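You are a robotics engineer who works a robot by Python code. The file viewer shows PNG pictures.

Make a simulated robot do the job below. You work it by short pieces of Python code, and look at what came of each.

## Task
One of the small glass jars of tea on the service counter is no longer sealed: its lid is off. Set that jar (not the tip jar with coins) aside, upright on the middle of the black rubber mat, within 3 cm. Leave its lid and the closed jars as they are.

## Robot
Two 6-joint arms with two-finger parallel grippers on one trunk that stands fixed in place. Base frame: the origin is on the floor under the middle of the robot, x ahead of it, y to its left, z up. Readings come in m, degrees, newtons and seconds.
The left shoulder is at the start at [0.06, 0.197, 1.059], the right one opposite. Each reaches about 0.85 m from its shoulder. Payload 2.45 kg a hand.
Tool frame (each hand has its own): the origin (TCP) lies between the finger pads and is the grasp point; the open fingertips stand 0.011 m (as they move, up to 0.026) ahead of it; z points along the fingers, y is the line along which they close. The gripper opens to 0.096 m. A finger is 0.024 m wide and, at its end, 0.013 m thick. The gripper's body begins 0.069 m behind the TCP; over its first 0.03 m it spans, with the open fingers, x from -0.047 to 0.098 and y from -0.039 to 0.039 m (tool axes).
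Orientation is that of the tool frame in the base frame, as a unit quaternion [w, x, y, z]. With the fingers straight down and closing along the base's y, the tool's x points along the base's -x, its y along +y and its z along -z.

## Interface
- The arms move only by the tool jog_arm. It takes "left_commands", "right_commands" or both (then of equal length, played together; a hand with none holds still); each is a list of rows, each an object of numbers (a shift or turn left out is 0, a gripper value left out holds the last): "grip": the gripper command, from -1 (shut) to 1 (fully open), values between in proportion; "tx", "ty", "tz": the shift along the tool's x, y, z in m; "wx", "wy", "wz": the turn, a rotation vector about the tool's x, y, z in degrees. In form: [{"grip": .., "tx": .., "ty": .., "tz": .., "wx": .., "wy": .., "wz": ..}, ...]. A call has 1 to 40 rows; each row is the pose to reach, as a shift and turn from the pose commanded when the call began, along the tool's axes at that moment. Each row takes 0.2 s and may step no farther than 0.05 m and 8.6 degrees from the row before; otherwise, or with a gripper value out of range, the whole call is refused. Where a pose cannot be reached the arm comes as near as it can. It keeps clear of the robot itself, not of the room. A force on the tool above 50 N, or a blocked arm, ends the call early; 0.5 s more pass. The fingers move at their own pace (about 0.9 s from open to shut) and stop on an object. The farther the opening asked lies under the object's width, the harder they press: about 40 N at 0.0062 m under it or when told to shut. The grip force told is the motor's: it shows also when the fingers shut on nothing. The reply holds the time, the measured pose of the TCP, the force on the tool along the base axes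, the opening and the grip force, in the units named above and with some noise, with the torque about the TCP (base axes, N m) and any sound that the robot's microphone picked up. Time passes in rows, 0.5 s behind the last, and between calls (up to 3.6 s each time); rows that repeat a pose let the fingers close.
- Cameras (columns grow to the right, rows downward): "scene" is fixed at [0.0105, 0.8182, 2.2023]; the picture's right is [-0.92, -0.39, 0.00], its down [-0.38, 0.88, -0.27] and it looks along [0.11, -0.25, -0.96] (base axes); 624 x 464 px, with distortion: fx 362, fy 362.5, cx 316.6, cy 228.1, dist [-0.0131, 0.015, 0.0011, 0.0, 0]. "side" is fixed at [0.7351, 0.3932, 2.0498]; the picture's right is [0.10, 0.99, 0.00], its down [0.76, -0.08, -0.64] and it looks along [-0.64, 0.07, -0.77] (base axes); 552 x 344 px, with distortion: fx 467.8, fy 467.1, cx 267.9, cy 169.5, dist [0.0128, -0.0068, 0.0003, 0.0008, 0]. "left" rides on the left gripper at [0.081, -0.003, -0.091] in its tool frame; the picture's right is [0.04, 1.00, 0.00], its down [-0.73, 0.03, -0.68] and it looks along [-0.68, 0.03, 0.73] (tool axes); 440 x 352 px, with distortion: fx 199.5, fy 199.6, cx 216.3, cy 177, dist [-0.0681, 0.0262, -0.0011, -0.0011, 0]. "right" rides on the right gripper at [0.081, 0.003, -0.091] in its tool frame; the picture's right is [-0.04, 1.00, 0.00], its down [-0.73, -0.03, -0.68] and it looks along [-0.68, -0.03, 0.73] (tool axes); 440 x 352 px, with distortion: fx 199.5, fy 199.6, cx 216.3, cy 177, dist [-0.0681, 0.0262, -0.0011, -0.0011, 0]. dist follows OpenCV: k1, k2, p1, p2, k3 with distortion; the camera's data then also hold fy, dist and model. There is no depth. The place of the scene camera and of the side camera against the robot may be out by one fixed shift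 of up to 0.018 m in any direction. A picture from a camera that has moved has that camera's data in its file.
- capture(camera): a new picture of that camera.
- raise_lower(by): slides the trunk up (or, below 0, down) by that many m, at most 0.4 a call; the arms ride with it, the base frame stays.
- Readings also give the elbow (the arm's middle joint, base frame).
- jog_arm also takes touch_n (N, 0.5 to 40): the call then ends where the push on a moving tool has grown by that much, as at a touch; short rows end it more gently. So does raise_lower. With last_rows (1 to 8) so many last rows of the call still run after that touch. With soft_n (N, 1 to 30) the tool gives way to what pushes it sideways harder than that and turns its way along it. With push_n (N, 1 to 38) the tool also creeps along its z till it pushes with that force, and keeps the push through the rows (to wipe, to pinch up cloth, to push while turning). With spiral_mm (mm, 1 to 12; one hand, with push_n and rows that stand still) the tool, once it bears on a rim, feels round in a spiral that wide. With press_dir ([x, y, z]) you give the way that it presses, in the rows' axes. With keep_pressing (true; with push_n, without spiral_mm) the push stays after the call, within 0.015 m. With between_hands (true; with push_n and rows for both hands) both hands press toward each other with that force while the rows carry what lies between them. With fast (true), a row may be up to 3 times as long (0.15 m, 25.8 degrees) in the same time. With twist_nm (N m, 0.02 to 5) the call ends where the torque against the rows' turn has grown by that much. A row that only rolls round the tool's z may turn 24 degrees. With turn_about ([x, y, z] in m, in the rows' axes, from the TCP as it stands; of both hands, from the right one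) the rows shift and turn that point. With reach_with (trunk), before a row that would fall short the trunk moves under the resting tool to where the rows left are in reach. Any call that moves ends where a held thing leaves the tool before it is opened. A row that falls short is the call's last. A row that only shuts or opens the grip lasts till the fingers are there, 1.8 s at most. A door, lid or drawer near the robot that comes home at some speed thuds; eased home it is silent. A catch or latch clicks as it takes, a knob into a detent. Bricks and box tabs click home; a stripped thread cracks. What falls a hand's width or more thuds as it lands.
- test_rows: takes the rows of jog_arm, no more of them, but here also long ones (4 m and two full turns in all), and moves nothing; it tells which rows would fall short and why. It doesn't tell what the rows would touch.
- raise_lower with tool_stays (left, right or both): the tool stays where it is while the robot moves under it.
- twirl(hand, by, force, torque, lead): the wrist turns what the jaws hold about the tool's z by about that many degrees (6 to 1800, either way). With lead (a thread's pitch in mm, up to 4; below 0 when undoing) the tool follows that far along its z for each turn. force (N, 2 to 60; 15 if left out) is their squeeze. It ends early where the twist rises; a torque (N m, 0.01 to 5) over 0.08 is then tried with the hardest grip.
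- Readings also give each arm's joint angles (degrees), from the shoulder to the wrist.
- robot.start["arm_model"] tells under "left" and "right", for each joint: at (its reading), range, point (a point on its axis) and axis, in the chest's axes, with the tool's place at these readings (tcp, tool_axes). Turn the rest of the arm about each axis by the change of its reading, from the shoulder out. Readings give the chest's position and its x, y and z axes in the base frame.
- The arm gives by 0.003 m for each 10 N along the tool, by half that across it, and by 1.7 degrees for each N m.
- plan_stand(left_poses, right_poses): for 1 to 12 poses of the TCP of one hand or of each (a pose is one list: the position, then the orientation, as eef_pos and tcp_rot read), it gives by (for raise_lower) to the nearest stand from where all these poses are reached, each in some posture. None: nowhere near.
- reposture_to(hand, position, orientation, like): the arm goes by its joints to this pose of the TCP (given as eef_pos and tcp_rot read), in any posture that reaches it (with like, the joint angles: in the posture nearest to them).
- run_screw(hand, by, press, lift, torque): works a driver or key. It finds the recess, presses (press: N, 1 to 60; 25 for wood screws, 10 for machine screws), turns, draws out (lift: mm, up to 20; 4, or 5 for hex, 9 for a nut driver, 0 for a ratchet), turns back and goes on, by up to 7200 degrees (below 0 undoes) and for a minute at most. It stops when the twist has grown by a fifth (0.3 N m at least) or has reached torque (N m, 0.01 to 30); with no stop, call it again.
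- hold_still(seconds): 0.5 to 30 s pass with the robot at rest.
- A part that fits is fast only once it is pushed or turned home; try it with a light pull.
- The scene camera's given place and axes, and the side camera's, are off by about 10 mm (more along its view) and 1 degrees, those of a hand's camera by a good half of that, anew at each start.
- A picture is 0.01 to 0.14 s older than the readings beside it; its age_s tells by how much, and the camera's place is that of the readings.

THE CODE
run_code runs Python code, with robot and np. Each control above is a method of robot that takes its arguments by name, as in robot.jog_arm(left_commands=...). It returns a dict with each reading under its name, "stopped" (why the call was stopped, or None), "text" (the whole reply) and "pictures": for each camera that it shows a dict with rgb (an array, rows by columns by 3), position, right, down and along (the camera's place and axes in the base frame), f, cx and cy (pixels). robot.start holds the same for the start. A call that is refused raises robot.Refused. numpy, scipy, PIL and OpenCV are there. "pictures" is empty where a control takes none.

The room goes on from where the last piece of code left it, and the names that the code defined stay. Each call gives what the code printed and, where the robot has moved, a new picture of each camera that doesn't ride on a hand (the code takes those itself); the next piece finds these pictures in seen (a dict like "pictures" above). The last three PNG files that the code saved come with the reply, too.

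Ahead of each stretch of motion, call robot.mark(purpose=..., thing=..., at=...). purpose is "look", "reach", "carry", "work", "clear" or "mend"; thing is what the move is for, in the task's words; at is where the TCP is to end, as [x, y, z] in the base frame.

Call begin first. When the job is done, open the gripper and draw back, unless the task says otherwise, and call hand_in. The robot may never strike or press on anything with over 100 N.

Request:
begin()

```text
The code runs in /workdir/runs/start0.
t: 0.0
left_eef_pos: [0.2783, 0.3377, 1.2994]
left_tcp_rot: [0.0, 0.0, 1.0, 0.001]
left_ft_force: [-0.1, 0.1, -0.8]
left_wrist_torque: [-0.02, 0.0, 0.01]
left_gripper_width: 0.0959
left_grasp_force: 0.1
left_joint angles: [-6.9, -10.6, 0.0, 76.9, -22.1, 114.5, -2.2]
left_elbow: [0.0339, 0.3155, 1.3713]
right_eef_pos: [0.3028, 0.0321, 1.2986]
right_tcp_rot: [0.0, 0.0, 1.0, 0.0]
right_ft_force: [0.0, -0.2, -0.4]
right_wrist_torque: [0.0, 0.0, -0.01]
right_gripper_width: 0.0959
right_grasp_force: 0.0
right_joint angles: [-57.2, 23.2, 0.0, 61.4, -11.6, 112.0, 54.4]
right_elbow: [0.1462, -0.1656, 1.3824]
trunk travel left (down, up): [-0.534, 0.056]
chest position: [-0.0008, -0.0005, 1.0584]
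chest axes: [[1.0, -0.0002, -0.0003], [0.0002, 1.0, 0.0], [0.0003, 0.0, 1.0]]
at 0 s; pictures: scene, side
```

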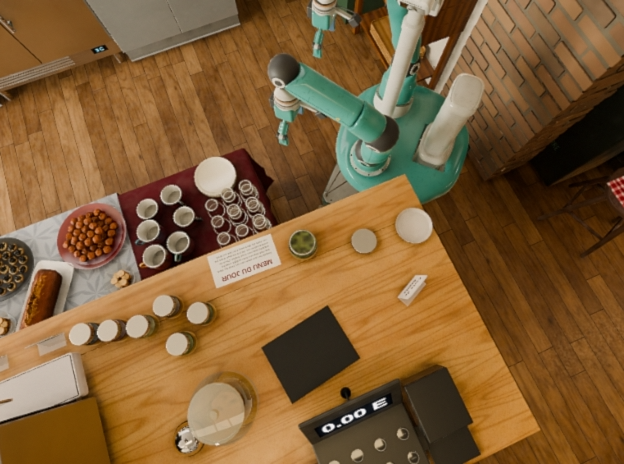

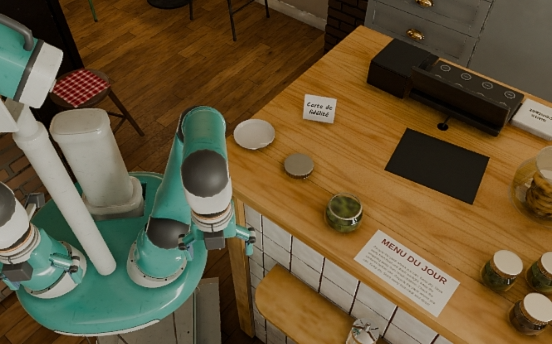

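```python
from PIL import Image
import cv2
s=robot.start
print(s.keys())
for k,v in s.items():
    if k not in('pictures','text'): print(k,v)
for n,p in s['pictures'].items():
    print(n,{k:v for k,v in p.items() if k!='rgb'})
    im=Image.fromarray(p['rgb']); im.resize((im.width*2+im.width//2,im.height*2+im.height//2),Image.LANCZOS).save(n+'.png')
```

```text
dict_keys(['stopped', 'text', 't', 'left_eef_pos', 'left_tcp_rot', 'left_ft_force', 'left_wrist_torque', 'left_gripper_width', 'left_grasp_force', 'left_joint angles', 'left_elbow', 'right_eef_pos', 'right_tcp_rot', 'right_ft_force', 'right_wrist_torque', 'right_gripper_width', 'right_grasp_force', 'right_joint angles', 'right_elbow', 'trunk travel left (down, up)', 'chest position', 'chest axes', 'pictures', 'arm_model'])
stopped None
t 0.0
left_eef_pos [0.2783, 0.3377, 1.2994]
left_tcp_rot [0.0, 0.0, 1.0, 0.001]
left_ft_force [-0.1, 0.1, -0.8]
left_wrist_torque [-0.02, 0.0, 0.01]
left_gripper_width 0.0959
left_grasp_force 0.1
left_joint angles [-6.9, -10.6, 0.0, 76.9, -22.1, 114.5, -2.2]
left_elbow [0.0339, 0.3155, 1.3713]
right_eef_pos [0.3028, 0.0321, 1.2986]
right_tcp_rot [0.0, 0.0, 1.0, 0.0]
right_ft_force [0.0, -0.2, -0.4]
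right_wrist_torque [0.0, 0.0, -0.01]
right_gripper_width 0.0959
right_grasp_force 0.0
right_joint angles [-57.2, 23.2, 0.0, 61.4, -11.6, 112.0, 54.4]
right_elbow [0.1462, -0.1656, 1.3824]
trunk travel left (down, up) [-0.534, 0.056]
chest position [-0.0008, -0.0005, 1.0584]
chest axes [[1.0, -0.0002, -0.0003], [0.0002, 1.0, 0.0], [0.0003, 0.0, 1.0]]
arm_model {'left': {'at': [-6.88, -10.62, 0.0, 76.86, -22.07, 114.54, -2.25], 'range': [[-129.0, 129.0], [-84.0, 118.0], [0.0, 0.0], [2.0, 147.0], [-164.0, 164.0], [-115.0, 115.0], [-172.0, 172.0]], 'point': [[0.0597, 0.1429, -0.147], [0.0597, 0.1972, 0.0015], [0.0413, 0.2331, 0.0935], [0.033, 0.3152, 0.3157], [0.1017, 0.3312, 0.3836], [0.2779, 0.338, 0.4643], [0.278, 0.3381, 0.3943]], 'axis': [[-0.0003, 0.3429, 0.9394], [0.1199, 0.9326, -0.3404], [0.0, 0.0, 0.0], [0.1199, 0.9326, -0.3404], [-0.9085, -0.0352, -0.4163], [-0.0393, 0.9992, 0.0013], [-0.0011, -0.0014, 1.0]], 'slides': [False, False, False, False, False, False, False], 'tcp': [0.2781, 0.3383, 0.2427], 'tool_axes': [[-1.0, 0.0, -0.0011], [0.0, 1.0, 0.0014], [0.0011, 0.0014, -1.0]]}, 'right': {'at': [-57.15, 23.2, 0.0, 61.44, -11.56, 112.0, 54.4], 'range': [[-129.0, 129.0], [-84.0, 118.0], [0.0, 0.0], [2.0, 147.0], [-164.0, 164.0], [-115.0, 115.0], [-172.0, 172.0]], 'point': [[0.0597, -0.143, -0.147], [0.0597, -0.1972, 0.0015], [0.0811, -0.1977, 0.0996], [0.1489, -0.1681, 0.3249], [0.1963, -0.1141, 0.3913], [0.301, 0.0321, 0.464], [0.301, 0.0321, 0.394]], 'axis': [[0.0003, 0.3429, -0.9394], [-0.8402, 0.5095, 0.1858], [0.0, 0.0, 0.0], [-0.8402, 0.5095, 0.1858], [0.5399, 0.7537, 0.3747], [-0.8129, 0.5824, -0.0001], [0.0001, 0.0001, -1.0]], 'slides': [False, False, False, False, False, False, False], 'tcp': [0.3011, 0.0321, 0.2424], 'tool_axes': [[-1.0, 0.0003, -0.0001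], [0.0003, 1.0, 0.0001], [0.0001, 0.0001, -1.0]]}}
scene {'position': array([0.0105, 0.8182, 2.2023]), 'right': array([-0.9188, -0.3948,  0.    ]), 'down': array([-0.3797,  0.8837, -0.2737]), 'along': array([ 0.1081, -0.2515, -0.9618]), 'f': 362.0, 'cx': 316.6, 'cy': 228.1, 'fy': 362.5, 'dist': array([-0.0131,  0.015 ,  0.0011,  0.    ,  0.    ]), 'model': 'radial', 'age_s': 0.076}
right {'position': array([0.2211, 0.0351, 1.3888]), 'right': array([4.110e-02, 9.992e-01, 7.000e-04]), 'down': array([ 0.7337, -0.0307,  0.6788]), 'along': array([ 0.6782, -0.0274, -0.7343]), 'f': 199.5, 'cx': 216.3, 'cy': 177.0, 'fy': 199.6, 'dist': array([-0.0681,  0.0262, -0.0011, -0.0011,  0.    ]), 'model': 'radial', 'age_s': 0.095}
left {'position': array([0.1965, 0.334 , 1.3897]), 'right': array([-4.030e-02,  9.992e-01,  6.000e-04]), 'down': array([0.7318, 0.0291, 0.6809]), 'along': array([ 0.6803,  0.0279, -0.7324]), 'f': 199.5, 'cx': 216.3, 'cy': 177.0, 'fy': 199.6, 'dist': array([-0.0681,  0.0262, -0.0011, -0.0011,  0.    ]), 'model': 'radial', 'age_s': 0.098}
side {'position': array([0.7351, 0.3932, 2.0498]), 'right': array([0.102 , 0.9948, 0.    ]), 'down': array([ 0.7632, -0.0783, -0.6414]), 'along': array([-0.638 ,  0.0654, -0.7672]), 'f': 467.8, 'cx': 267.9, 'cy': 169.5, 'fy': 467.1, 'dist': array([ 0.0128, -0.0068,  0.0003,  0.0008,  0.    ]), 'model': 'radial', 'age_s': 0.073}
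at 0 s; pictures: right.png, left.png, side.png
```

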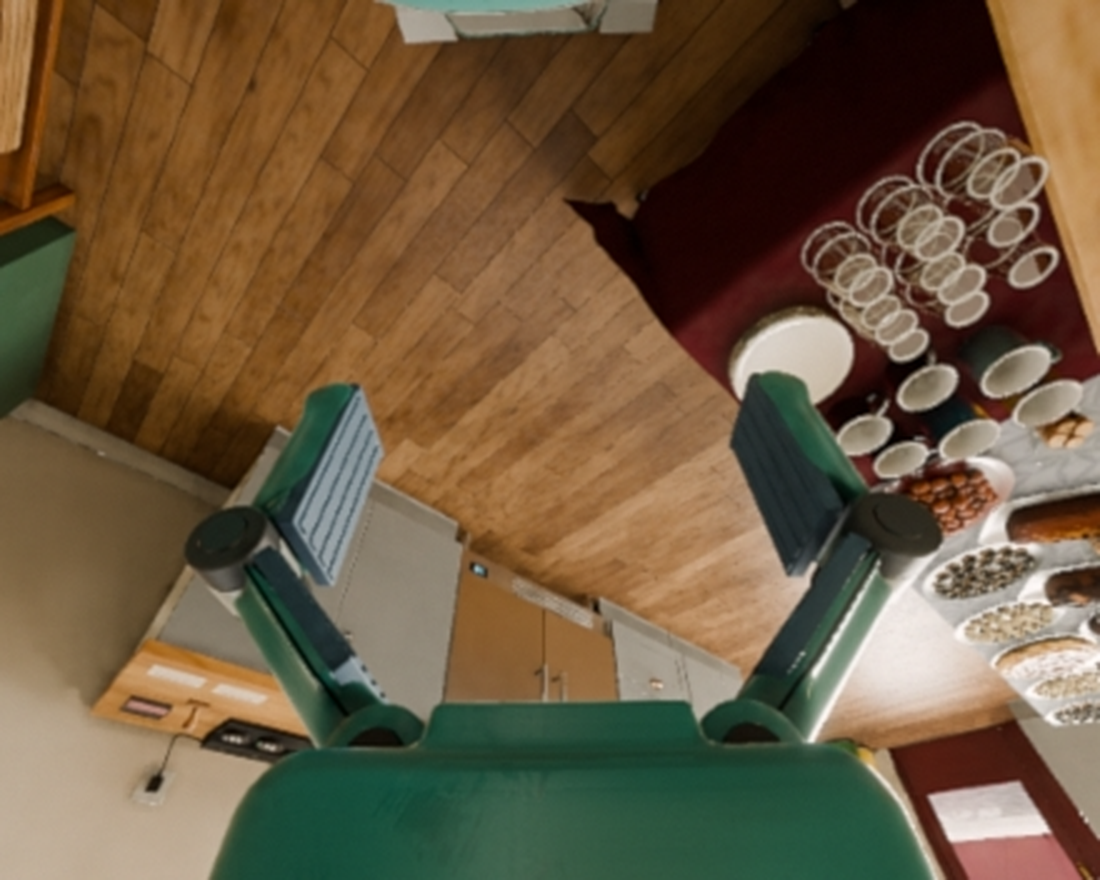

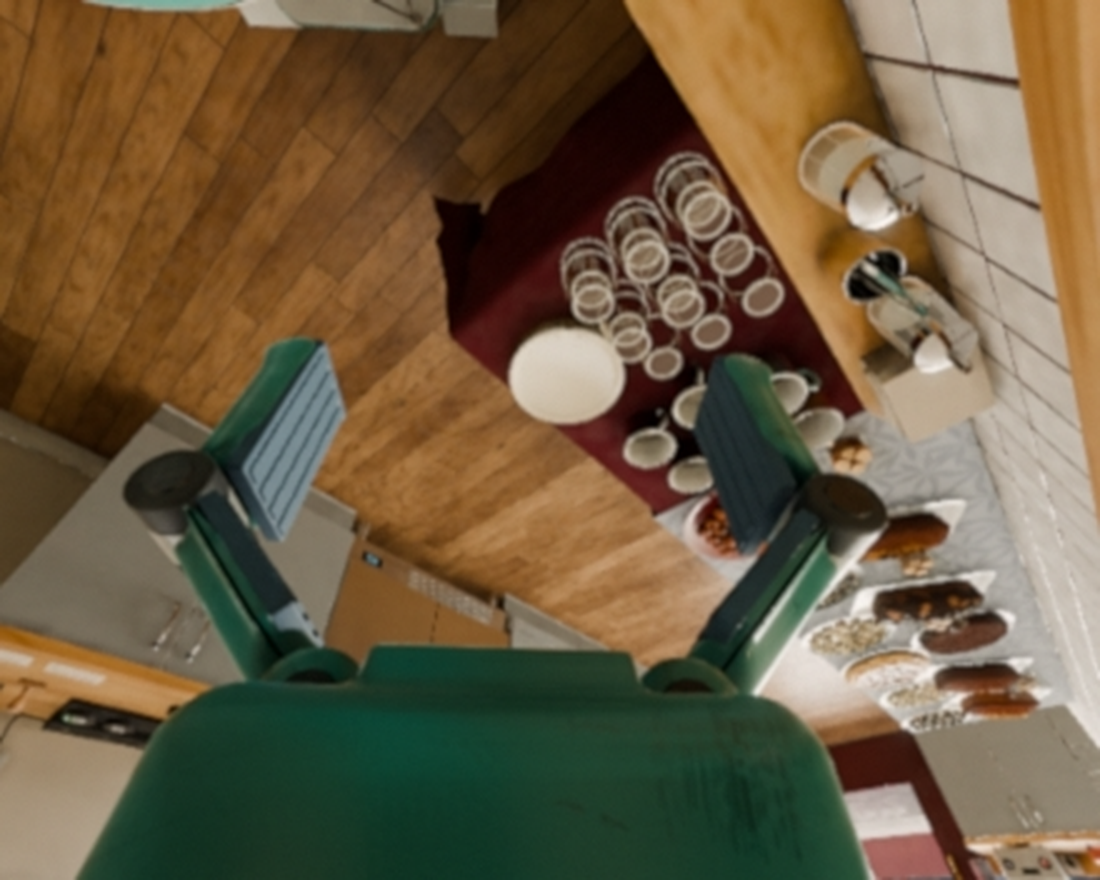

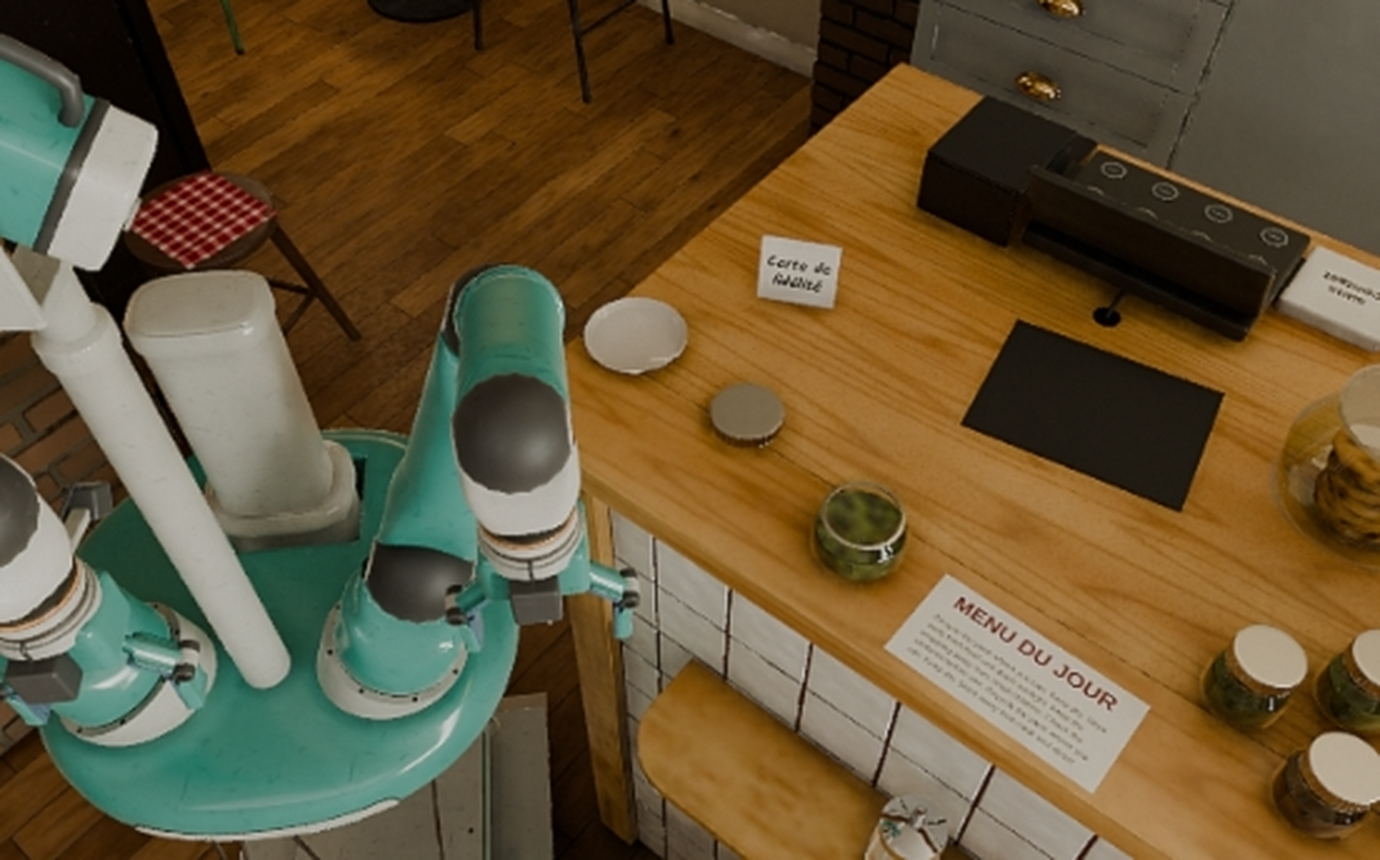

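```python
P=robot.start['pictures']
def crop(p,box,k,name):
    im=Image.fromarray(p['rgb'] if isinstance(p,dict) else p).crop(box); im.resize((im.width*k,im.height*k),Image.BICUBIC).save(name)
def avg(cam,n=8):
    ps=[robot.capture(camera=cam)['pictures'][cam] for i in range(n)]
    q=dict(ps[-1]); q['rgb']=np.mean([p['rgb'].astype(float) for p in ps],0).round().astype(np.uint8); return q
r=robot.capture(camera='scene'); print(r.keys(), r.get('t'))
SC=avg('scene',4); SD=avg('side',4)
crop(SC,(50,160,450,464),4,'a.png')
crop(SC,(272,215,332,275),16,'b.png')
crop(SD,(314,183,374,243),16,'c.png')
```

```text
dict_keys(['stopped', 'text', 'taken', 'pictures']) None
at 0 s; pictures: a.png, b.png, c.png
```

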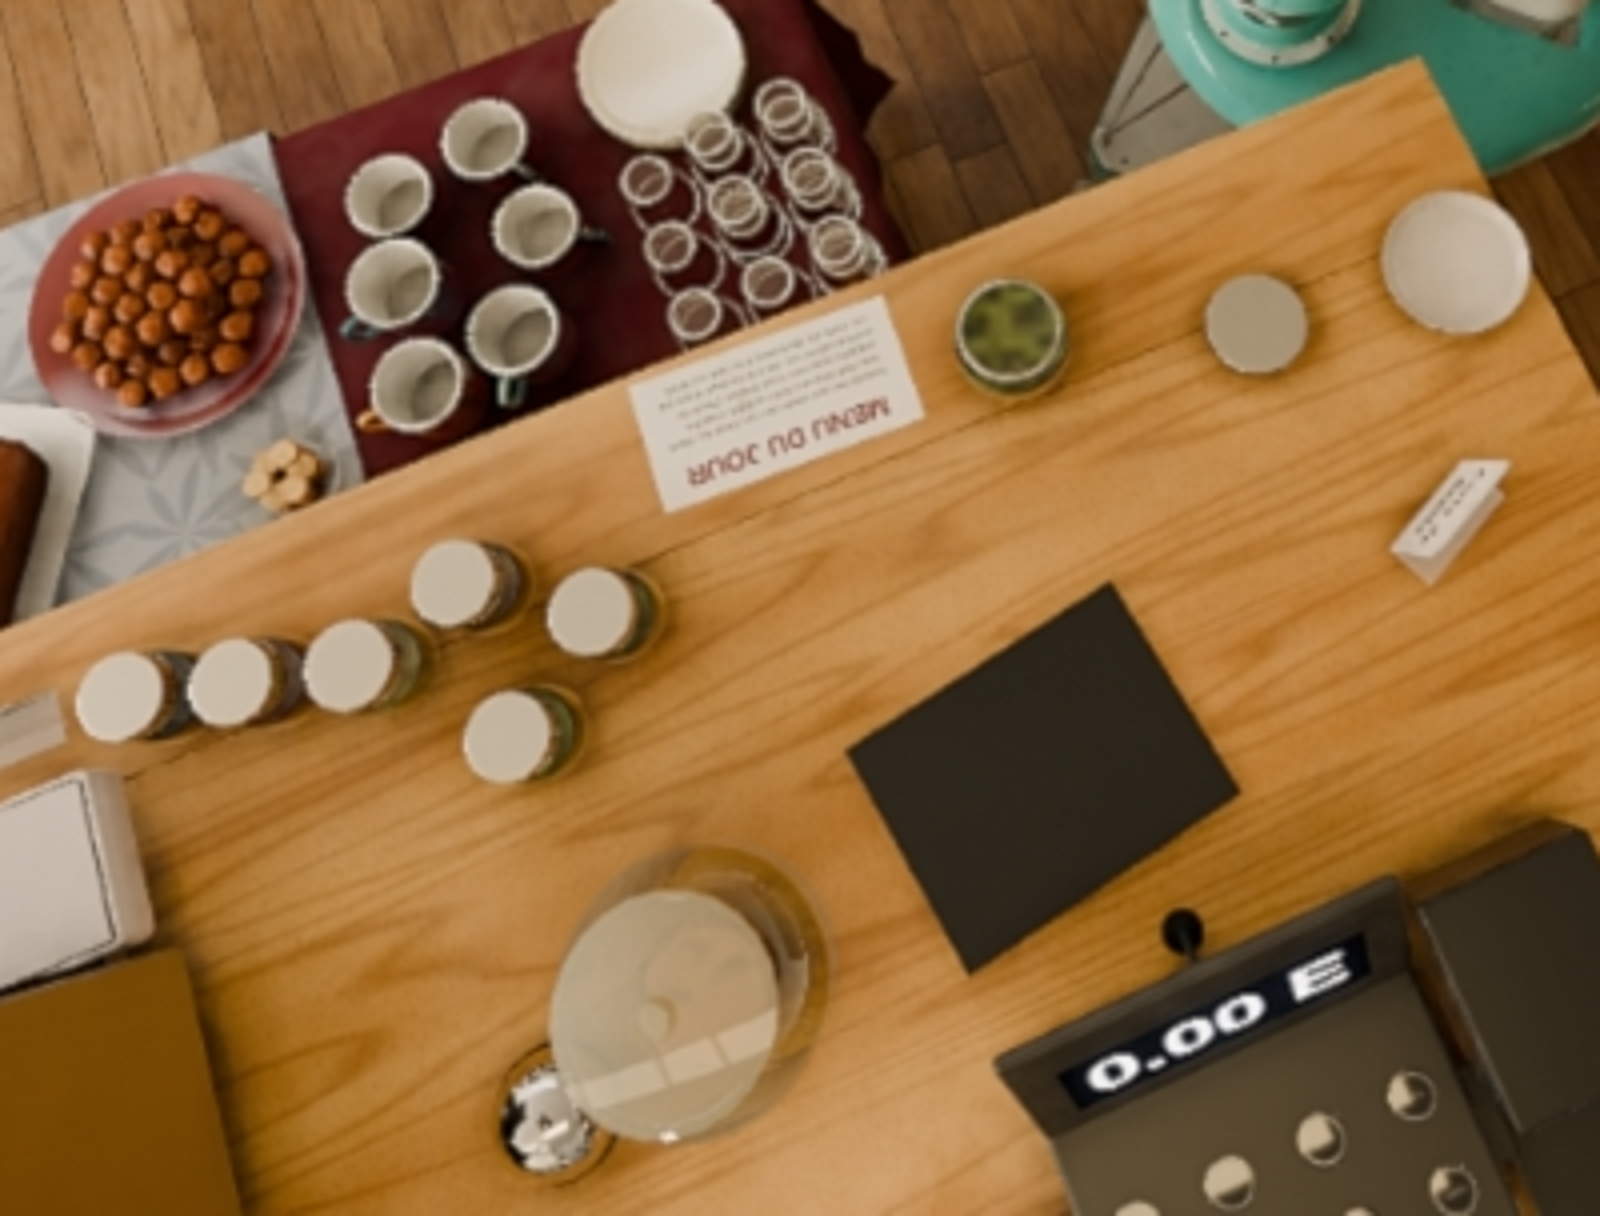

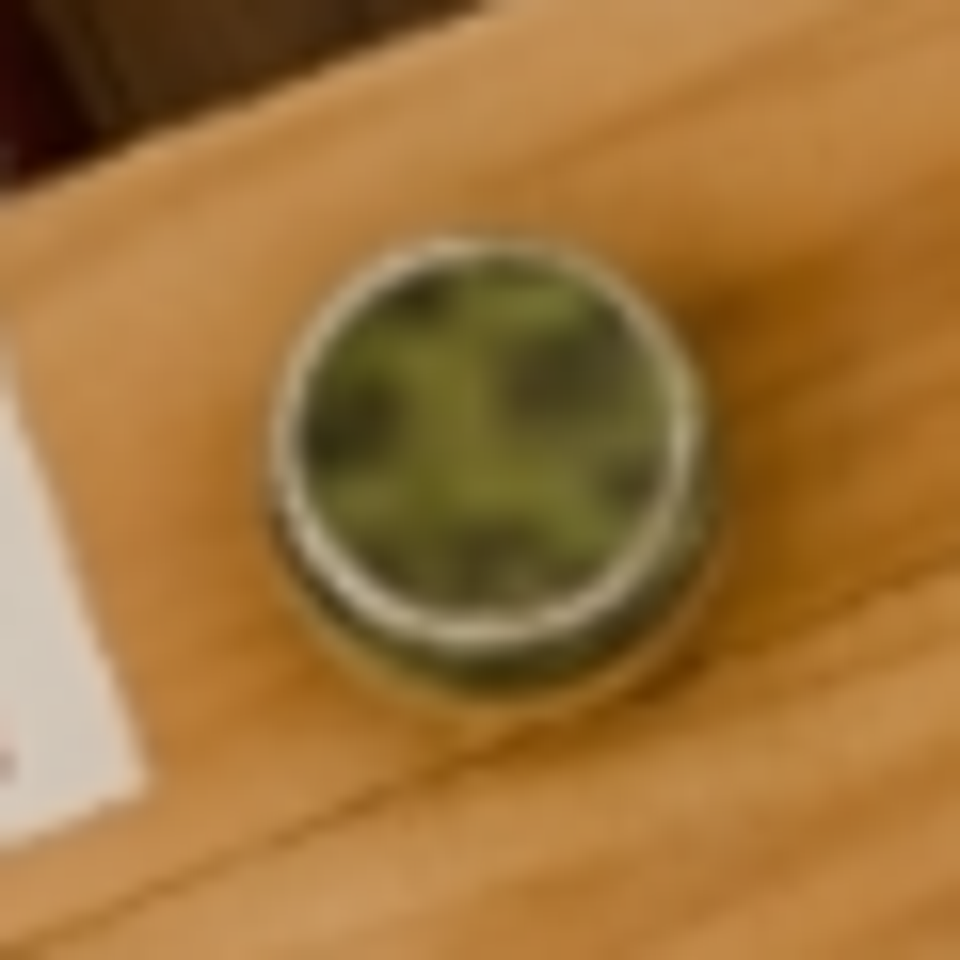

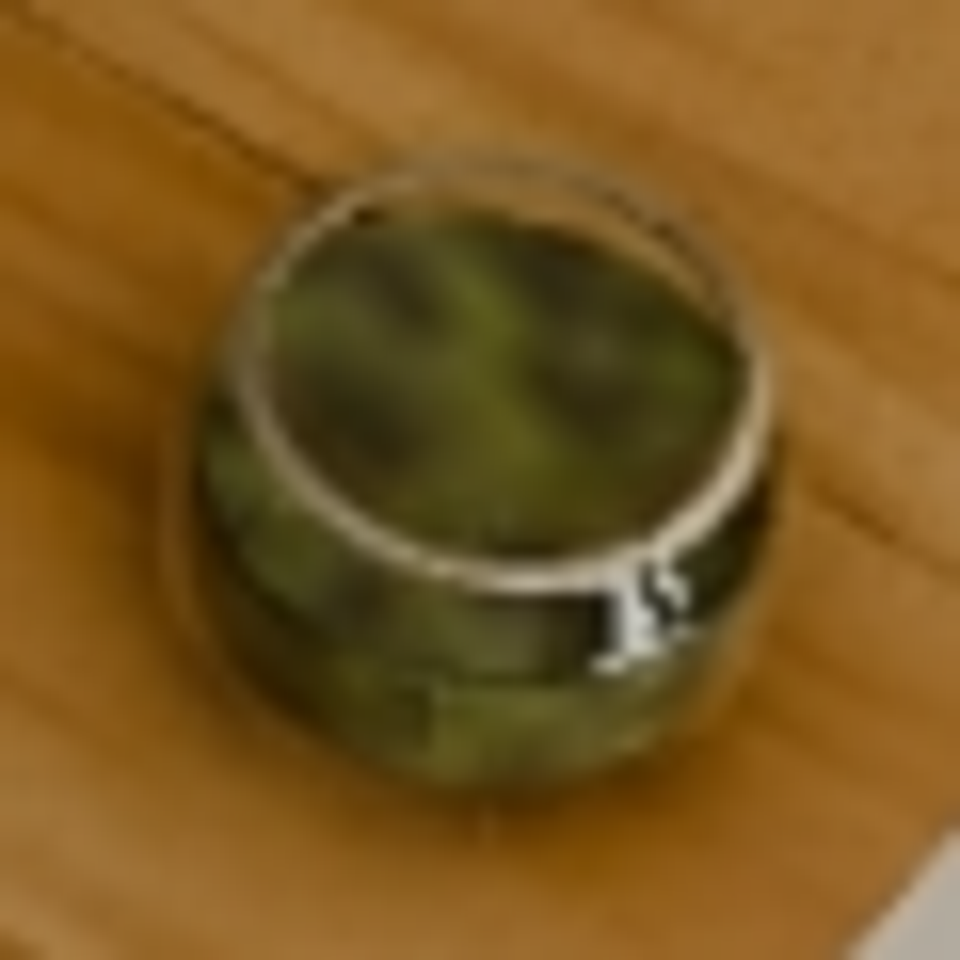

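```python
from scipy.spatial.transform import Rotation as Rot
def Kof(p): return np.array([[p['f'],0,p['cx']],[0,p['fy'],p['cy']],[0,0,1.]])
def Rof(p): return np.stack([p['right'],p['down'],p['along']],1)
def ray(p,uv):
    x=cv2.undistortPoints(np.array([[uv]],float),Kof(p),np.array(p['dist'],float))[0,0]
    d=Rof(p)@np.array([x[0],x[1],1]); return np.array(p['position']),d/np.linalg.norm(d)
def proj(p,X):
    X=np.atleast_2d(X).astype(float); c=(X-p['position'])@Rof(p)
    return cv2.projectPoints(c,np.zeros(3),np.zeros(3),Kof(p),np.array(p['dist'],float))[0][:,0]
def onz(p,uv,z):
    o,d=ray(p,uv); return o+d*(z-o[2])/d[2]
def tri(*obs):
    A=np.zeros((3,3));b=np.zeros(3);rs=[ray(p,uv) for p,uv in obs]
    for o,d in rs:
        M=np.eye(3)-np.outer(d,d);A+=M;b+=M@o
    X=np.linalg.solve(A,b); return X,[float(np.linalg.norm(np.cross(X-o,d))) for o,d in rs]
np.set_printoptions(precision=4,suppress=True)
a=lambda u,v:(50+u/4-.5,160+v/4-.5)
sd=lambda u,v:(u/2.5-.5,v/2.5-.5)
pairs={'mat1':(a(1111,580),sd(962,424)),'mat2':(a(1240,792),sd(1018,319)),'mat3':(a(970,975),sd(1224,393)),'mat4':(a(846,751),sd(1181,511)),
'menu1':(a(883,295),sd(885,648)),'menu2':(a(926,415),sd(946,574)),'menu3':(a(667,513),sd(1150,706)),'menu4':(a(629,385),sd(1092,793)),
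'corner':(a(1420,57),sd(520,400)),
'lid':(a(1257,324),sd(747,411)),'plate':(a(1456,262),sd(636,334)),'foot':(a(1182,929),sd(1106,317)),
'rim':((272+487/16-.5,215+440/16-.5),(314+500/16-.5,183+372/16-.5)),
'j1':(a(590,613),sd(1270,657)),'j2':(a(453,584),sd(1347,768))}
for k,(u,v) in pairs.items(): print(k,*tri((SC,u),(SD,v)))
Image.fromarray(SC['rgb']).resize((1560,1160),Image.LANCZOS).save('scene.png')
crop(SD,(352,20,552,220),6,'c.png')
```

```text
mat1 [0.0168 0.7482 1.159 ] [0.010061559263795022, 0.01006155926379506]
mat2 [-0.1179  0.844   1.1625] [0.010408382060588334, 0.01040838206058838]
mat3 [0.004  1.0208 1.1583] [0.010868356277928815, 0.010868356277929177]
mat4 [0.1398 0.9255 1.1546] [0.009442600674266796, 0.009442600674266742]
menu1 [0.2537 0.6205 1.1539] [0.007834611437031146, 0.007834611437031168]
menu2 [0.186  0.6907 1.1552] [0.008275266132737318, 0.008275266132737354]
menu3 [0.3285 0.8279 1.1515] [0.007367033249545432, 0.007367033249545391]
menu4 [0.3969 0.7552 1.1531] [0.006757173858189926, 0.006757173858189875]
corner [-0.0453  0.3073  1.1861] [0.018762250855990092, 0.01876225085599026]
lid [-0.0112  0.5372  1.1721] [0.009084050237782507, 0.009084050237782597]
plate [-0.1293  0.4363  1.1729] [0.009941069456469137, 0.009941069456469033]
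foot [-0.1141  0.9395  1.1591] [0.010836001466940307, 0.010836001466940531]
rim [0.1485 0.6176 1.2034] [0.007469220101701536, 0.007469220101701419]
j1 [0.326  0.9064 1.2153] [0.007109212281298155, 0.007109212281298502]
j2 [0.42   0.9254 1.2132] [0.006225528749988751, 0.006225528749988868]
at 0 s; pictures: scene.png, c.png
```

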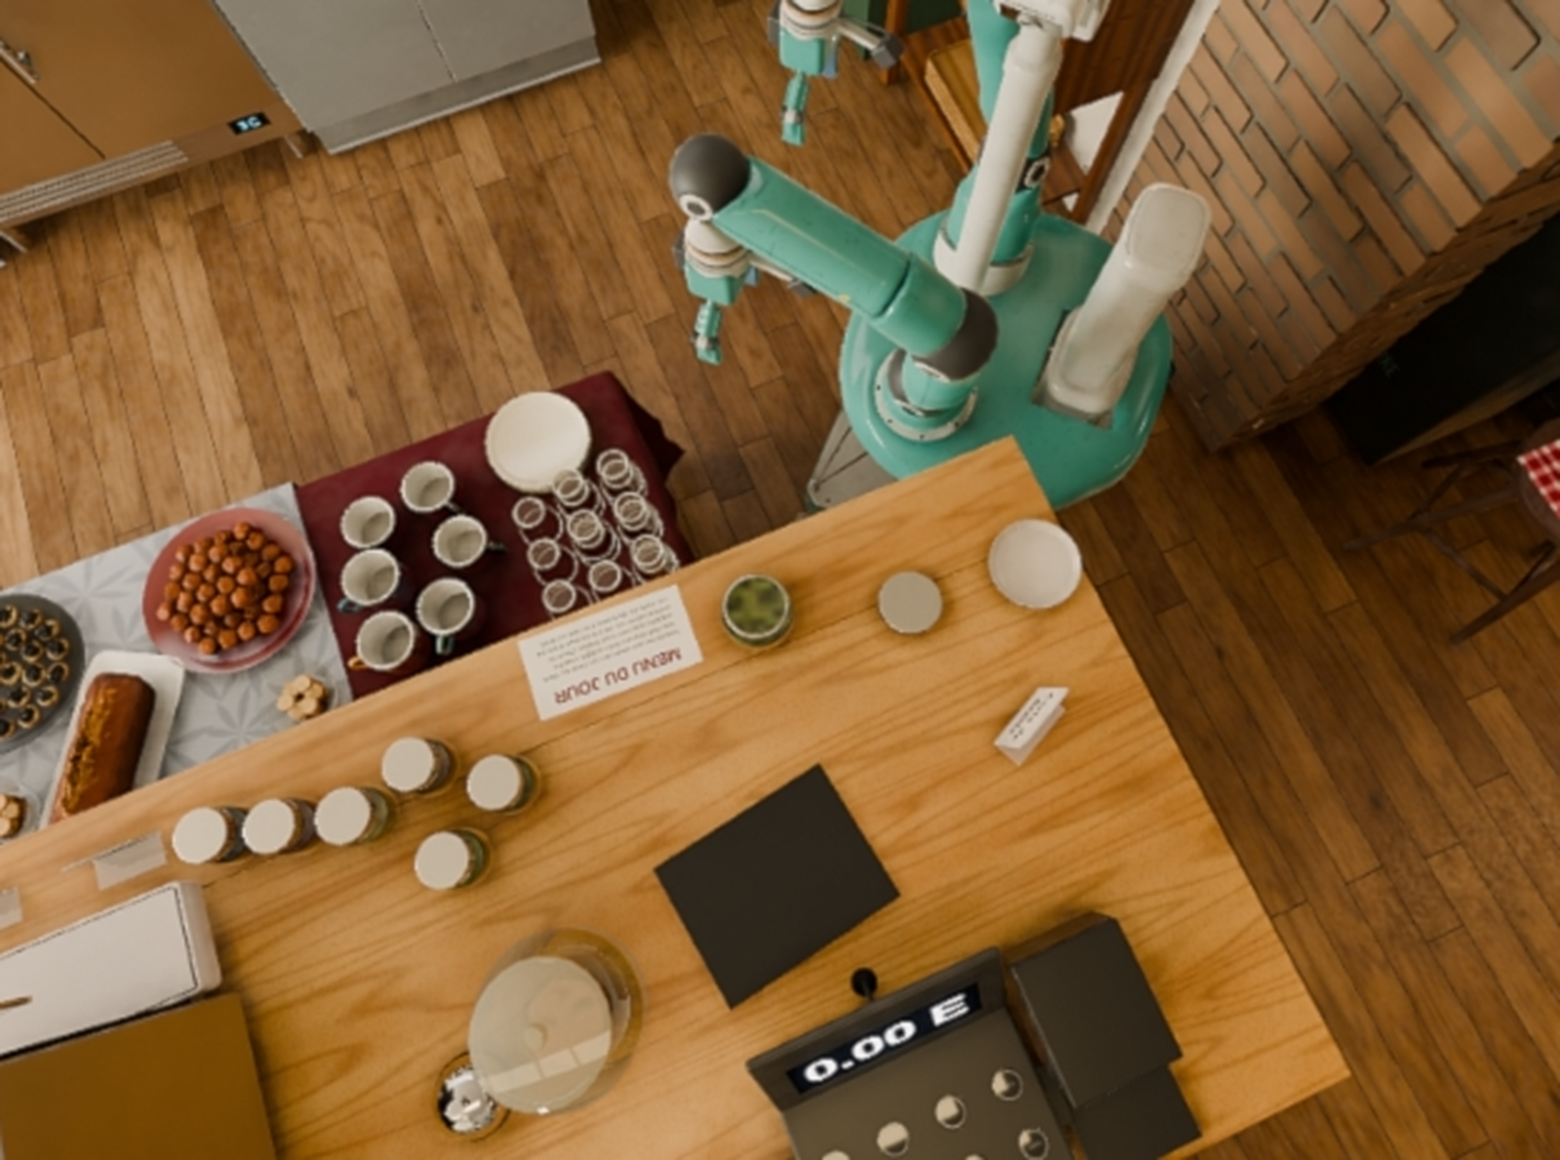

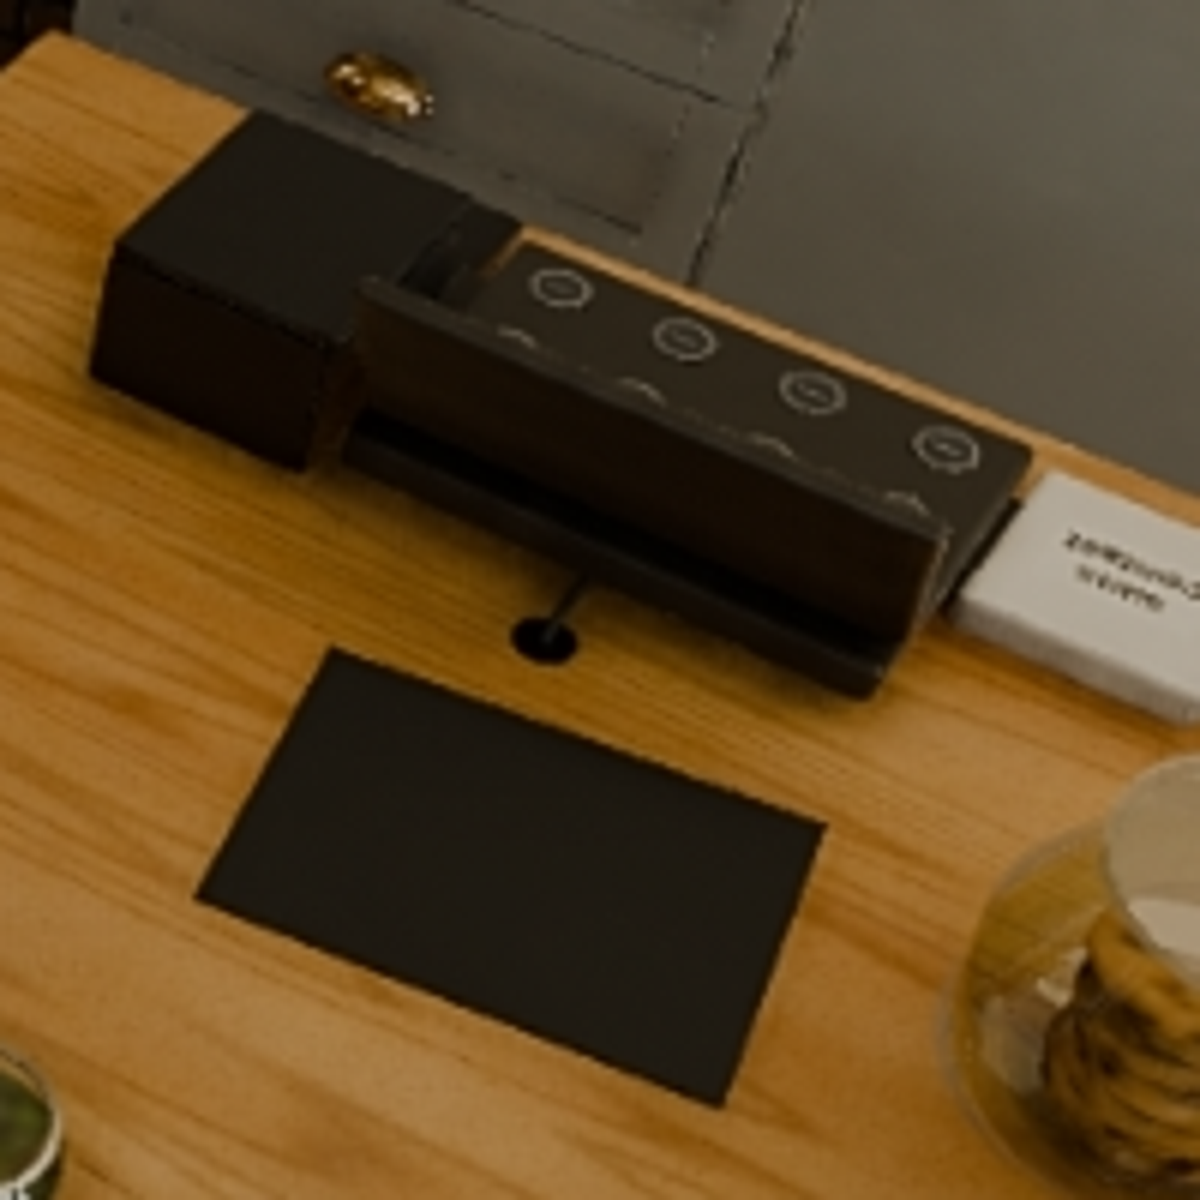

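```python
from scipy.optimize import least_squares
for nm,p,pts,z in [('rim sc',SC,[(272+272/16-.5,215+440/16-.5),(272+703/16-.5,215+440/16-.5)],1.2034),('body sc',SC,[(272+258/16-.5,215+490/16-.5),(272+733/16-.5,215+490/16-.5)],1.18),
  ('rim sd',SD,[(314+232/16-.5,183+360/16-.5),(314+775/16-.5,183+385/16-.5)],1.2034),('body sd',SD,[(314+162/16-.5,183+500/16-.5),(314+800/16-.5,183+510/16-.5)],1.18)]:
    A,B=[onz(p,u,z) for u in pts]; print(nm,np.linalg.norm(A-B),(A+B)/2)
print('corner',onz(SC,a(1420,57),1.157),'edge',onz(SC,a(0,630),1.155))
print('till top',tri((SC,a(1398,877)),(SD,(352+362/6,20+280/6))),tri((SC,a(997,1058)),(SD,(352+945/6,20+535/6))))
M=robot.start['arm_model']['left']
chest=np.array(robot.start['chest position'])
def fk(q,full=False,ch=None):
    ch=chest if ch is None else ch
    R=np.eye(3);t=np.zeros(3);pts=[]
    for i in range(7):
        ax=np.array(M['axis'][i]);p=np.array(M['point'][i]); pts.append(R@p+t+ch)
        if np.linalg.norm(ax)<.5: continue
        Ri=Rot.from_rotvec(ax/np.linalg.norm(ax)*np.radians(q[i]-M['at'][i])).as_matrix()
        t=t+R@(p-Ri@p);R=R@Ri
    T=R@np.array(M['tool_axes']).T; x=R@np.array(M['tcp'])+t+ch
    return (x,T,pts) if full else (x,T)
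idx=[0,1,3,4,5,6]; lo=np.array(M['range'])[idx,0];hi=np.array(M['range'])[idx,1]
def ik(x,T,q0):
    def f(v):
        q=np.zeros(7);q[idx]=v;y,S=fk(q); return np.r_[(y-x),0.3*Rot.from_matrix(S@T.T).as_rotvec()]
    r=least_squares(f,np.clip(np.array(q0)[idx],lo+.01,hi-.01),bounds=(lo,hi)); q=np.zeros(7);q[idx]=r.x; return q,np.linalg.norm(r.fun)
def ori(az,tilt,camup=True):
    az,tilt=np.radians([az,tilt]);h=np.array([np.cos(az),np.sin(az),0]);up=np.array([0,0,1.])
    z=h*np.sin(tilt)-up*np.cos(tilt); x=h*np.cos(tilt)+up*np.sin(tilt)
    if not camup: x=-x
    return np.stack([x,np.cross(z,x),z],1)
J=np.array([.1485,.6176,1.183]);MAT=np.array([.011,.885,1.187])
q0=np.array(M['at'])
seeds=[[80,20,0,60,0,50,150],[80,20,0,60,0,50,-150],[80,20,0,60,150,-50,0],[80,20,0,60,-150,-50,0],[80,20,0,60,0,60,0]]
for tilt in (30,45,60):
  for nm,X in(('jar',J),('mat',MAT)):
    for az in (30,50,70,90,110,130,150,170):
        out=set()
        for s_ in seeds[:4]:
            q,e=ik(X,ori(az,tilt),s_)
            if e<1e-3: out.add(tuple(int(round(v)) for v in q))
        print(tilt,nm,az,out)
for tilt in (20,30,35,40): print('camdown',tilt,ik(MAT,ori(94,tilt,False),seeds[4]))
```

```text
rim sc 0.0764528881255079 [0.1448 0.611  1.2034]
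body sc 0.0860220435822686 [0.1428 0.6141 1.18  ]
rim sd 0.07468931094019053 [0.1529 0.6242 1.2034]
body sd 0.08917987990972114 [0.1589 0.6228 1.18  ]
corner [-0.0556  0.273   1.157 ] edge [0.7172 1.0797 1.155 ]
till top (array([-0.2008,  0.8502,  1.299 ]), [0.011907780873497335, 0.011907780873497437]) (array([-0.0253,  1.0302,  1.2933]), [0.01230982907729754, 0.012309829077297343])
30 jar 30 {(92, -13, 0, 92, 29, 68, 111), (92, -13, 0, 92, -151, -68, -69)}
30 jar 50 {(85, -18, 0, 98, 18, 56, 137), (85, -18, 0, 98, -162, -56, -43)}
30 jar 70 set()
30 jar 90 {(64, -19, 0, 101, -25, 53, -147), (64, -19, 0, 101, 155, -53, 33)}
30 jar 110 {(56, -15, 0, 97, -38, 65, -118), (56, -15, 0, 97, 142, -65, 62)}
30 jar 130 {(52, -9, 0, 91, 138, -77, 83), (52, -9, 0, 91, -42, 77, -97)}
30 jar 150 {(52, -2, 0, 82, -42, 89, -80), (52, -2, 0, 82, 138, -89, 100)}
30 jar 170 {(54, 5, 0, 71, 141, -100, 113), (54, 5, 0, 71, -39, 100, -67)}
30 mat 30 set()
30 mat 50 set()
30 mat 70 set()
30 mat 90 set()
30 mat 110 set()
30 mat 130 set()
30 mat 150 set()
30 mat 170 set()
45 jar 30 {(101, -15, 0, 103, -128, -65, -90), (102, -15, 0, 103, 52, 65, 90)}
45 jar 50 {(93, -23, 0, 111, -135, -45, -68), (93, -23, 0, 111, 45, 45, 112)}
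45 jar 70 {(77, -27, 0, 116, 6, 27, 166)}
45 jar 90 {(59, -25, 0, 115, 132, -39, 55), (59, -25, 0, 115, -48, 39, -125)}
45 jar 110 {(48, -18, 0, 110, 119, -60, 83), (48, -18, 0, 110, -61, 60, -97)}
45 jar 130 {(44, -9, 0, 100, -61, 78, -81), (44, -9, 0, 100, 119, -78, 99)}
45 jar 150 {(45, 0, 0, 88, -57, 93, -70), (45, 0, 0, 88, 123, -93, 110)}
45 jar 170 {(48, 9, 0, 73, -52, 106, -61), (48, 9, 0, 73, 128, -106, 119)}
45 mat 30 set()
45 mat 50 set()
45 mat 70 {(104, 31, 0, 27, 29, 64, 145), (104, 31, 0, 27, -151, -64, -35)}
45 mat 90 {(97, 23, 0, 42, 8, 51, 172)}
45 mat 110 {(89, 25, 0, 37, -18, 56, -155), (89, 25, 0, 37, 162, -56, 25)}
45 mat 130 set()
45 mat 150 set()
45 mat 170 set()
60 jar 30 {(109, -15, 0, 112, 73, 70, 70), (109, -15, 0, 112, -107, -70, -110)}
60 jar 50 {(101, -25, 0, 123, 78, 45, 79), (101, -25, 0, 123, -102, -45, -101)}
60 jar 70 {(81, -31, 0, 128, -111, -9, -77), (81, -31, 0, 128, 69, 9, 103)}
60 jar 90 {(56, -28, 0, 128, -87, 33, -87), (56, -28, 0, 128, 93, -33, 93)}
60 jar 110 {(43, -19, 0, 121, 96, -63, 105), (43, -19, 0, 121, -84, 63, -75)}
60 jar 130 {(40, -8, 0, 109, -77, 83, -67), (40, -8, 0, 109, 103, -83, 113)}
60 jar 150 {(41, 3, 0, 94, -70, 98, -61), (41, 3, 0, 94, 110, -98, 119)}
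60 jar 170 {(46, 13, 0, 77, -63, 112, -57), (46, 14, 0, 77, 117, -112, 123)}
60 mat 30 set()
60 mat 50 {(112, 34, 0, 32, 62, 67, 111), (112, 34, 0, 32, -118, -67, -69)}
60 mat 70 {(106, 18, 0, 60, -123, -40, -64), (106, 18, 0, 60, 57, 40, 116)}
60 mat 90 {(97, 13, 0, 69, 21, 19, 158), (97, 13, 0, 69, -159, -19, -21)}
60 mat 110 {(87, 15, 0, 65, 135, -29, 52), (87, 15, 0, 65, -44, 29, -128)}
60 mat 130 {(80, 25, 0, 48, 122, -55, 69), (80, 25, 0, 48, -58, 55, -111)}
60 mat 150 set()
60 mat 170 set()
camdown 20 (array([95.2757, 35.1139,  0.    , 13.1445,  2.0415, 84.8303, -0.2278]), np.float64(0.06105742804776844))
camdown 30 (array([95.271 , 35.1641,  0.    , 13.1452,  2.0631, 78.3123, -0.2307]), np.float64(0.02996397707235591))
camdown 35 (array([95.2633, 35.2864,  0.    , 13.1448,  2.0706, 74.9515, -0.2326]), np.float64(0.014470998269613802))
camdown 40 (array([95.2515, 32.2623,  0.    , 20.1482,  2.1281, 67.6064, -0.3833]), np.float64(5.98021567542327e-12))
at 0 s; pictures: none, as the robot has not moved
```

```python
def Rq(q): return Rot.from_quat([q[1],q[2],q[3],q[0]]).as_matrix()
cmd=[np.array(robot.start['left_eef_pos']),Rq(robot.start['left_tcp_rot'])]
def rows_for(poses,grip=None):
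    out=[]
    for i,(x,T) in enumerate(poses):
        t=cmd[1].T@(x-cmd[0]);w=np.degrees(Rot.from_matrix(cmd[1].T@T).as_rotvec())
        r=dict(zip(['tx','ty','tz','wx','wy','wz'],map(float,np.r_[t,w])))
        if grip is not None: r['grip']=float(grip if np.isscalar(grip) else grip[i])
        out.append(r)
    return out
from math import comb
def bez(ctrl,T1,n):
    C=np.array([cmd[0]]+list(ctrl));k=len(C)-1
    u=np.linspace(0,1,400);B=sum(comb(k,i)*(u**i*(1-u)**(k-i))[:,None]*C[i] for i in range(k+1))
    L=np.r_[0,np.cumsum(np.linalg.norm(np.diff(B,axis=0),axis=1))];L/=L[-1]
    w=Rot.from_matrix(cmd[1].T@T1).as_rotvec();out=[]
    for i in range(1,n+1):
        s=i/n;s=s*s*(3-2*s)
        out.append((np.array([np.interp(s,L,B[:,j]) for j in range(3)]),cmd[1]@Rot.from_rotvec(w*s).as_matrix()))
    return out
TG=ori(108,48)
pre=J-0.115*TG[:,2]
path=bez([pre],TG,17)
q=q0.copy()
for x,T in path:
    q,e=ik(x,T,q);print(x,q.round(),round(e,4),fk(q,True)[2][3])
print(robot.test_rows(left_commands=rows_for(path))['text'])
e0=onz(SC,a(1420,57),1.157);e1=onz(SC,a(0,630),1.155);ed=(e1-e0)/np.linalg.norm(e1-e0);en=np.array([-ed[1],ed[0],0])
for X in (J,(J+MAT)/2+[0,0,.05],MAT+[0,0,.04],MAT):
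    q,e=ik(X,TG,q);pts=fk(q,True)[2]
    seg=[pts[1]+(pts[3]-pts[1])*u for u in np.linspace(0,1,30)]
    d=min(np.hypot(max(0,-(p-e0)@en),max(0,p[2]-1.157)) for p in seg)
    print(X,q.round(),round(e,4),'elbow',pts[3],'upper arm axis to counter',round(d,3))
```

```text
[0.2773 0.3397 1.299 ] [ -6. -11.   0.  77. -22. 114.  -3.] 0.0 [0.0327 0.3145 1.3742]
[0.2743 0.3453 1.2979] [ -6. -10.   0.  77. -23. 115.  -6.] 0.0008 [0.033  0.3142 1.3744]
[0.2698 0.3541 1.2961] [ -4. -11.   0.  78. -25. 115. -11.] 0.0044 [0.0314 0.3137 1.3744]
[0.2638 0.3655 1.2939] [ -3. -11.   0.  80. -27. 115. -17.] 0.0081 [0.0296 0.313  1.3745]
[0.2567 0.3791 1.2912] [ -1. -11.   0.  81. -30. 115. -24.] 0.0108 [0.0278 0.3122 1.3746]
[0.2488 0.3945 1.2881] [  0. -12.   0.  82. -34. 115. -31.] 0.0116 [0.0261 0.3113 1.3748]
[0.2401 0.411  1.2848] [  2. -12.   0.  84. -38. 115. -39.] 0.0098 [0.0242 0.3105 1.3749]
[0.2312 0.4283 1.2814] [  3. -12.   0.  85. -43. 115. -47.] 0.0048 [0.0217 0.3098 1.3748]
[0.222  0.4458 1.2779] [  3. -13.   0.  87. -47. 114. -55.] 0.0 [0.0168 0.3088 1.3746]
[0.2131 0.463  1.2745] [  5. -15.   0.  91. -52. 111. -63.] 0.0 [0.0078 0.3064 1.3741]
[0.2045 0.4796 1.2712] [  7. -17.   0.  94. -56. 108. -69.] 0.0 [-0.0021  0.303   1.3735]
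[0.1965 0.4949 1.2682] [  9. -18.   0.  98. -59. 104. -75.] 0.0 [-0.0122  0.2986  1.3728]
[0.1894 0.5085 1.2655] [ 11. -20.   0. 101. -62. 100. -81.] 0.0 [-0.0216  0.2934  1.3722]
[0.1834 0.5199 1.2632] [ 14. -22.   0. 103. -64.  96. -85.] 0.0 [-0.0294  0.2878  1.3718]
[0.1789 0.5287 1.2615] [ 16. -23.   0. 105. -66.  93. -88.] 0.0 [-0.0353  0.2825  1.3715]
[0.1759 0.5343 1.2603] [ 17. -24.   0. 107. -67.  91. -90.] 0.0 [-0.0389  0.2787  1.3715]
[0.1749 0.5363 1.26  ] [ 17. -24.   0. 107. -67.  90. -91.] 0.0 [-0.0402  0.2773  1.3714]
left hand would fall short: row 3, 4, 5, 6, 7, 8, 9, 10 (row 3: joint 5 at its end (1 is at the shoulder); short by 0.009 m and 3.0 degrees; another posture of the arm reaches the last pose; with reach_with the robot looks for a place from which the rows are in reach)
[0.1485 0.6176 1.183 ] [ 48. -19.   0. 113. -65.  58. -94.] 0.0 elbow [0.0068 0.2552 1.3874] upper arm axis to counter 0.109
[0.0798 0.7513 1.235 ] [  75.   -5.    0.   81.  -39.   47. -132.] 0.0 elbow [0.06   0.3162 1.3747] upper arm axis to counter 0.107
[0.011 0.885 1.227] [  90.   26.    0.   29.  -16.   60. -159.] 0.0 elbow [0.0603 0.4621 1.267 ] upper arm axis to counter 0.037
[0.011 0.885 1.187] [  90.   21.    0.   46.  -19.   48. -155.] 0.0 elbow [0.06   0.445  1.2873] upper arm axis to counter 0.05
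at 0 s; pictures: scene, side
```

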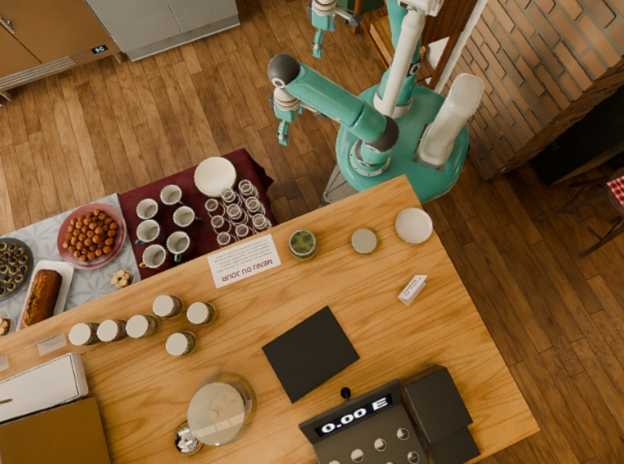

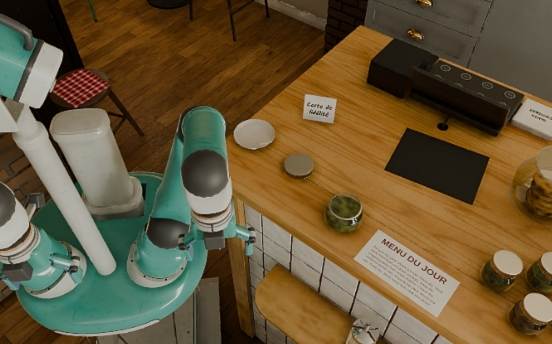

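```python
chest0=np.array(robot.start['chest position'])
def clear(q):
    pts=fk(q,True)[2]
    seg=[pts[1]+(pts[3]-pts[1])*u for u in np.linspace(0,1,30)]+[pts[3]+(pts[5]-pts[3])*u for u in np.linspace(0,1,30)]
    return min(np.hypot(max(0,-(p-e0)@en),max(0,p[2]-1.157)) for p in seg)
for up in (0,.05):
  chest=chest0+[0,0,up]
  for tilt in (50,55,60):
    for az in (100,110):
      o=[]
      for X in (J-0.115*ori(az,tilt)[:,2],J,MAT+[0,0,.035],MAT):
        q,e=ik(X,ori(az,tilt),[60,0,0,90,-50,50,-110]);o.append((q[idx].round().astype(int).tolist(),round(float(clear(q)),3)))
      print(up,tilt,az,o)
chest=chest0
```

```text
0 50 100 [([17, -30, 114, -69, 84, -96], 0.081), ([51, -23, 117, -67, 49, -99], 0.112), ([93, 20, 42, -7, 48, -170], 0.051), ([93, 18, 53, -8, 39, -168], 0.056)]
0 50 110 [([16, -23, 108, -69, 92, -87], 0.089), ([46, -19, 114, -69, 60, -89], 0.108), ([88, 23, 37, -21, 54, -154], 0.047), ([89, 20, 49, -24, 45, -149], 0.054)]
0 55 100 [([13, -31, 120, -75, 86, -89], 0.077), ([49, -23, 121, -77, 49, -90], 0.111), ([92, 16, 53, -10, 36, -167], 0.062), ([92, 15, 62, -12, 29, -164], 0.064)]
0 55 110 [([13, -23, 114, -74, 93, -81], 0.088), ([45, -19, 117, -76, 61, -82], 0.108), ([88, 18, 49, -28, 43, -147], 0.06), ([88, 17, 58, -32, 36, -141], 0.062)]
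0 60 100 [([10, -31, 125, -80, 88, -83], 0.074), ([48, -24, 125, -86, 50, -80], 0.11), ([92, 13, 62, -15, 26, -162], 0.069), ([92, 13, 68, -20, 20, -157], 0.069)]
0 60 110 [([11, -22, 119, -78, 95, -75], 0.087), ([43, -19, 121, -84, 63, -75], 0.107), ([87, 15, 58, -37, 34, -137], 0.067), ([87, 15, 65, -44, 29, -128], 0.068)]
0.05 50 100 [([23, -31, 123, -70, 75, -89], 0.106), ([54, -20, 125, -76, 42, -87], 0.123), ([93, 18, 56, -9, 36, -167], 0.085), ([93, 18, 63, -11, 29, -165], 0.085)]
0.05 50 110 [([21, -23, 118, -69, 84, -80], 0.11), ([49, -16, 121, -75, 54, -79], 0.121), ([89, 20, 53, -25, 42, -147], 0.084), ([89, 20, 60, -29, 35, -142], 0.084)]
0.05 55 100 [([20, -31, 129, -76, 77, -82], 0.104), ([53, -20, 128, -87, 44, -76], 0.123), ([92, 15, 64, -14, 26, -163], 0.09), ([92, 16, 70, -18, 20, -158], 0.089)]
0.05 55 110 [([18, -22, 123, -75, 86, -73], 0.109), ([48, -16, 124, -83, 56, -71], 0.121), ([88, 17, 61, -35, 33, -138], 0.089), ([88, 18, 67, -41, 28, -130], 0.088)]
0.05 60 100 [([17, -30, 134, -82, 80, -74], 0.103), ([52, -20, 132, -97, 47, -66], 0.122), ([92, 13, 71, -23, 17, -153], 0.093), ([92, 15, 76, -35, 12, -141], 0.091)]
0.05 60 110 [([16, -21, 128, -79, 88, -66], 0.109), ([46, -15, 128, -90, 59, -63], 0.12), ([87, 15, 68, -48, 27, -124], 0.092), ([88, 16, 73, -59, 23, -112], 0.091)]
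at 0 s; pictures: none, as the robot has not moved
```

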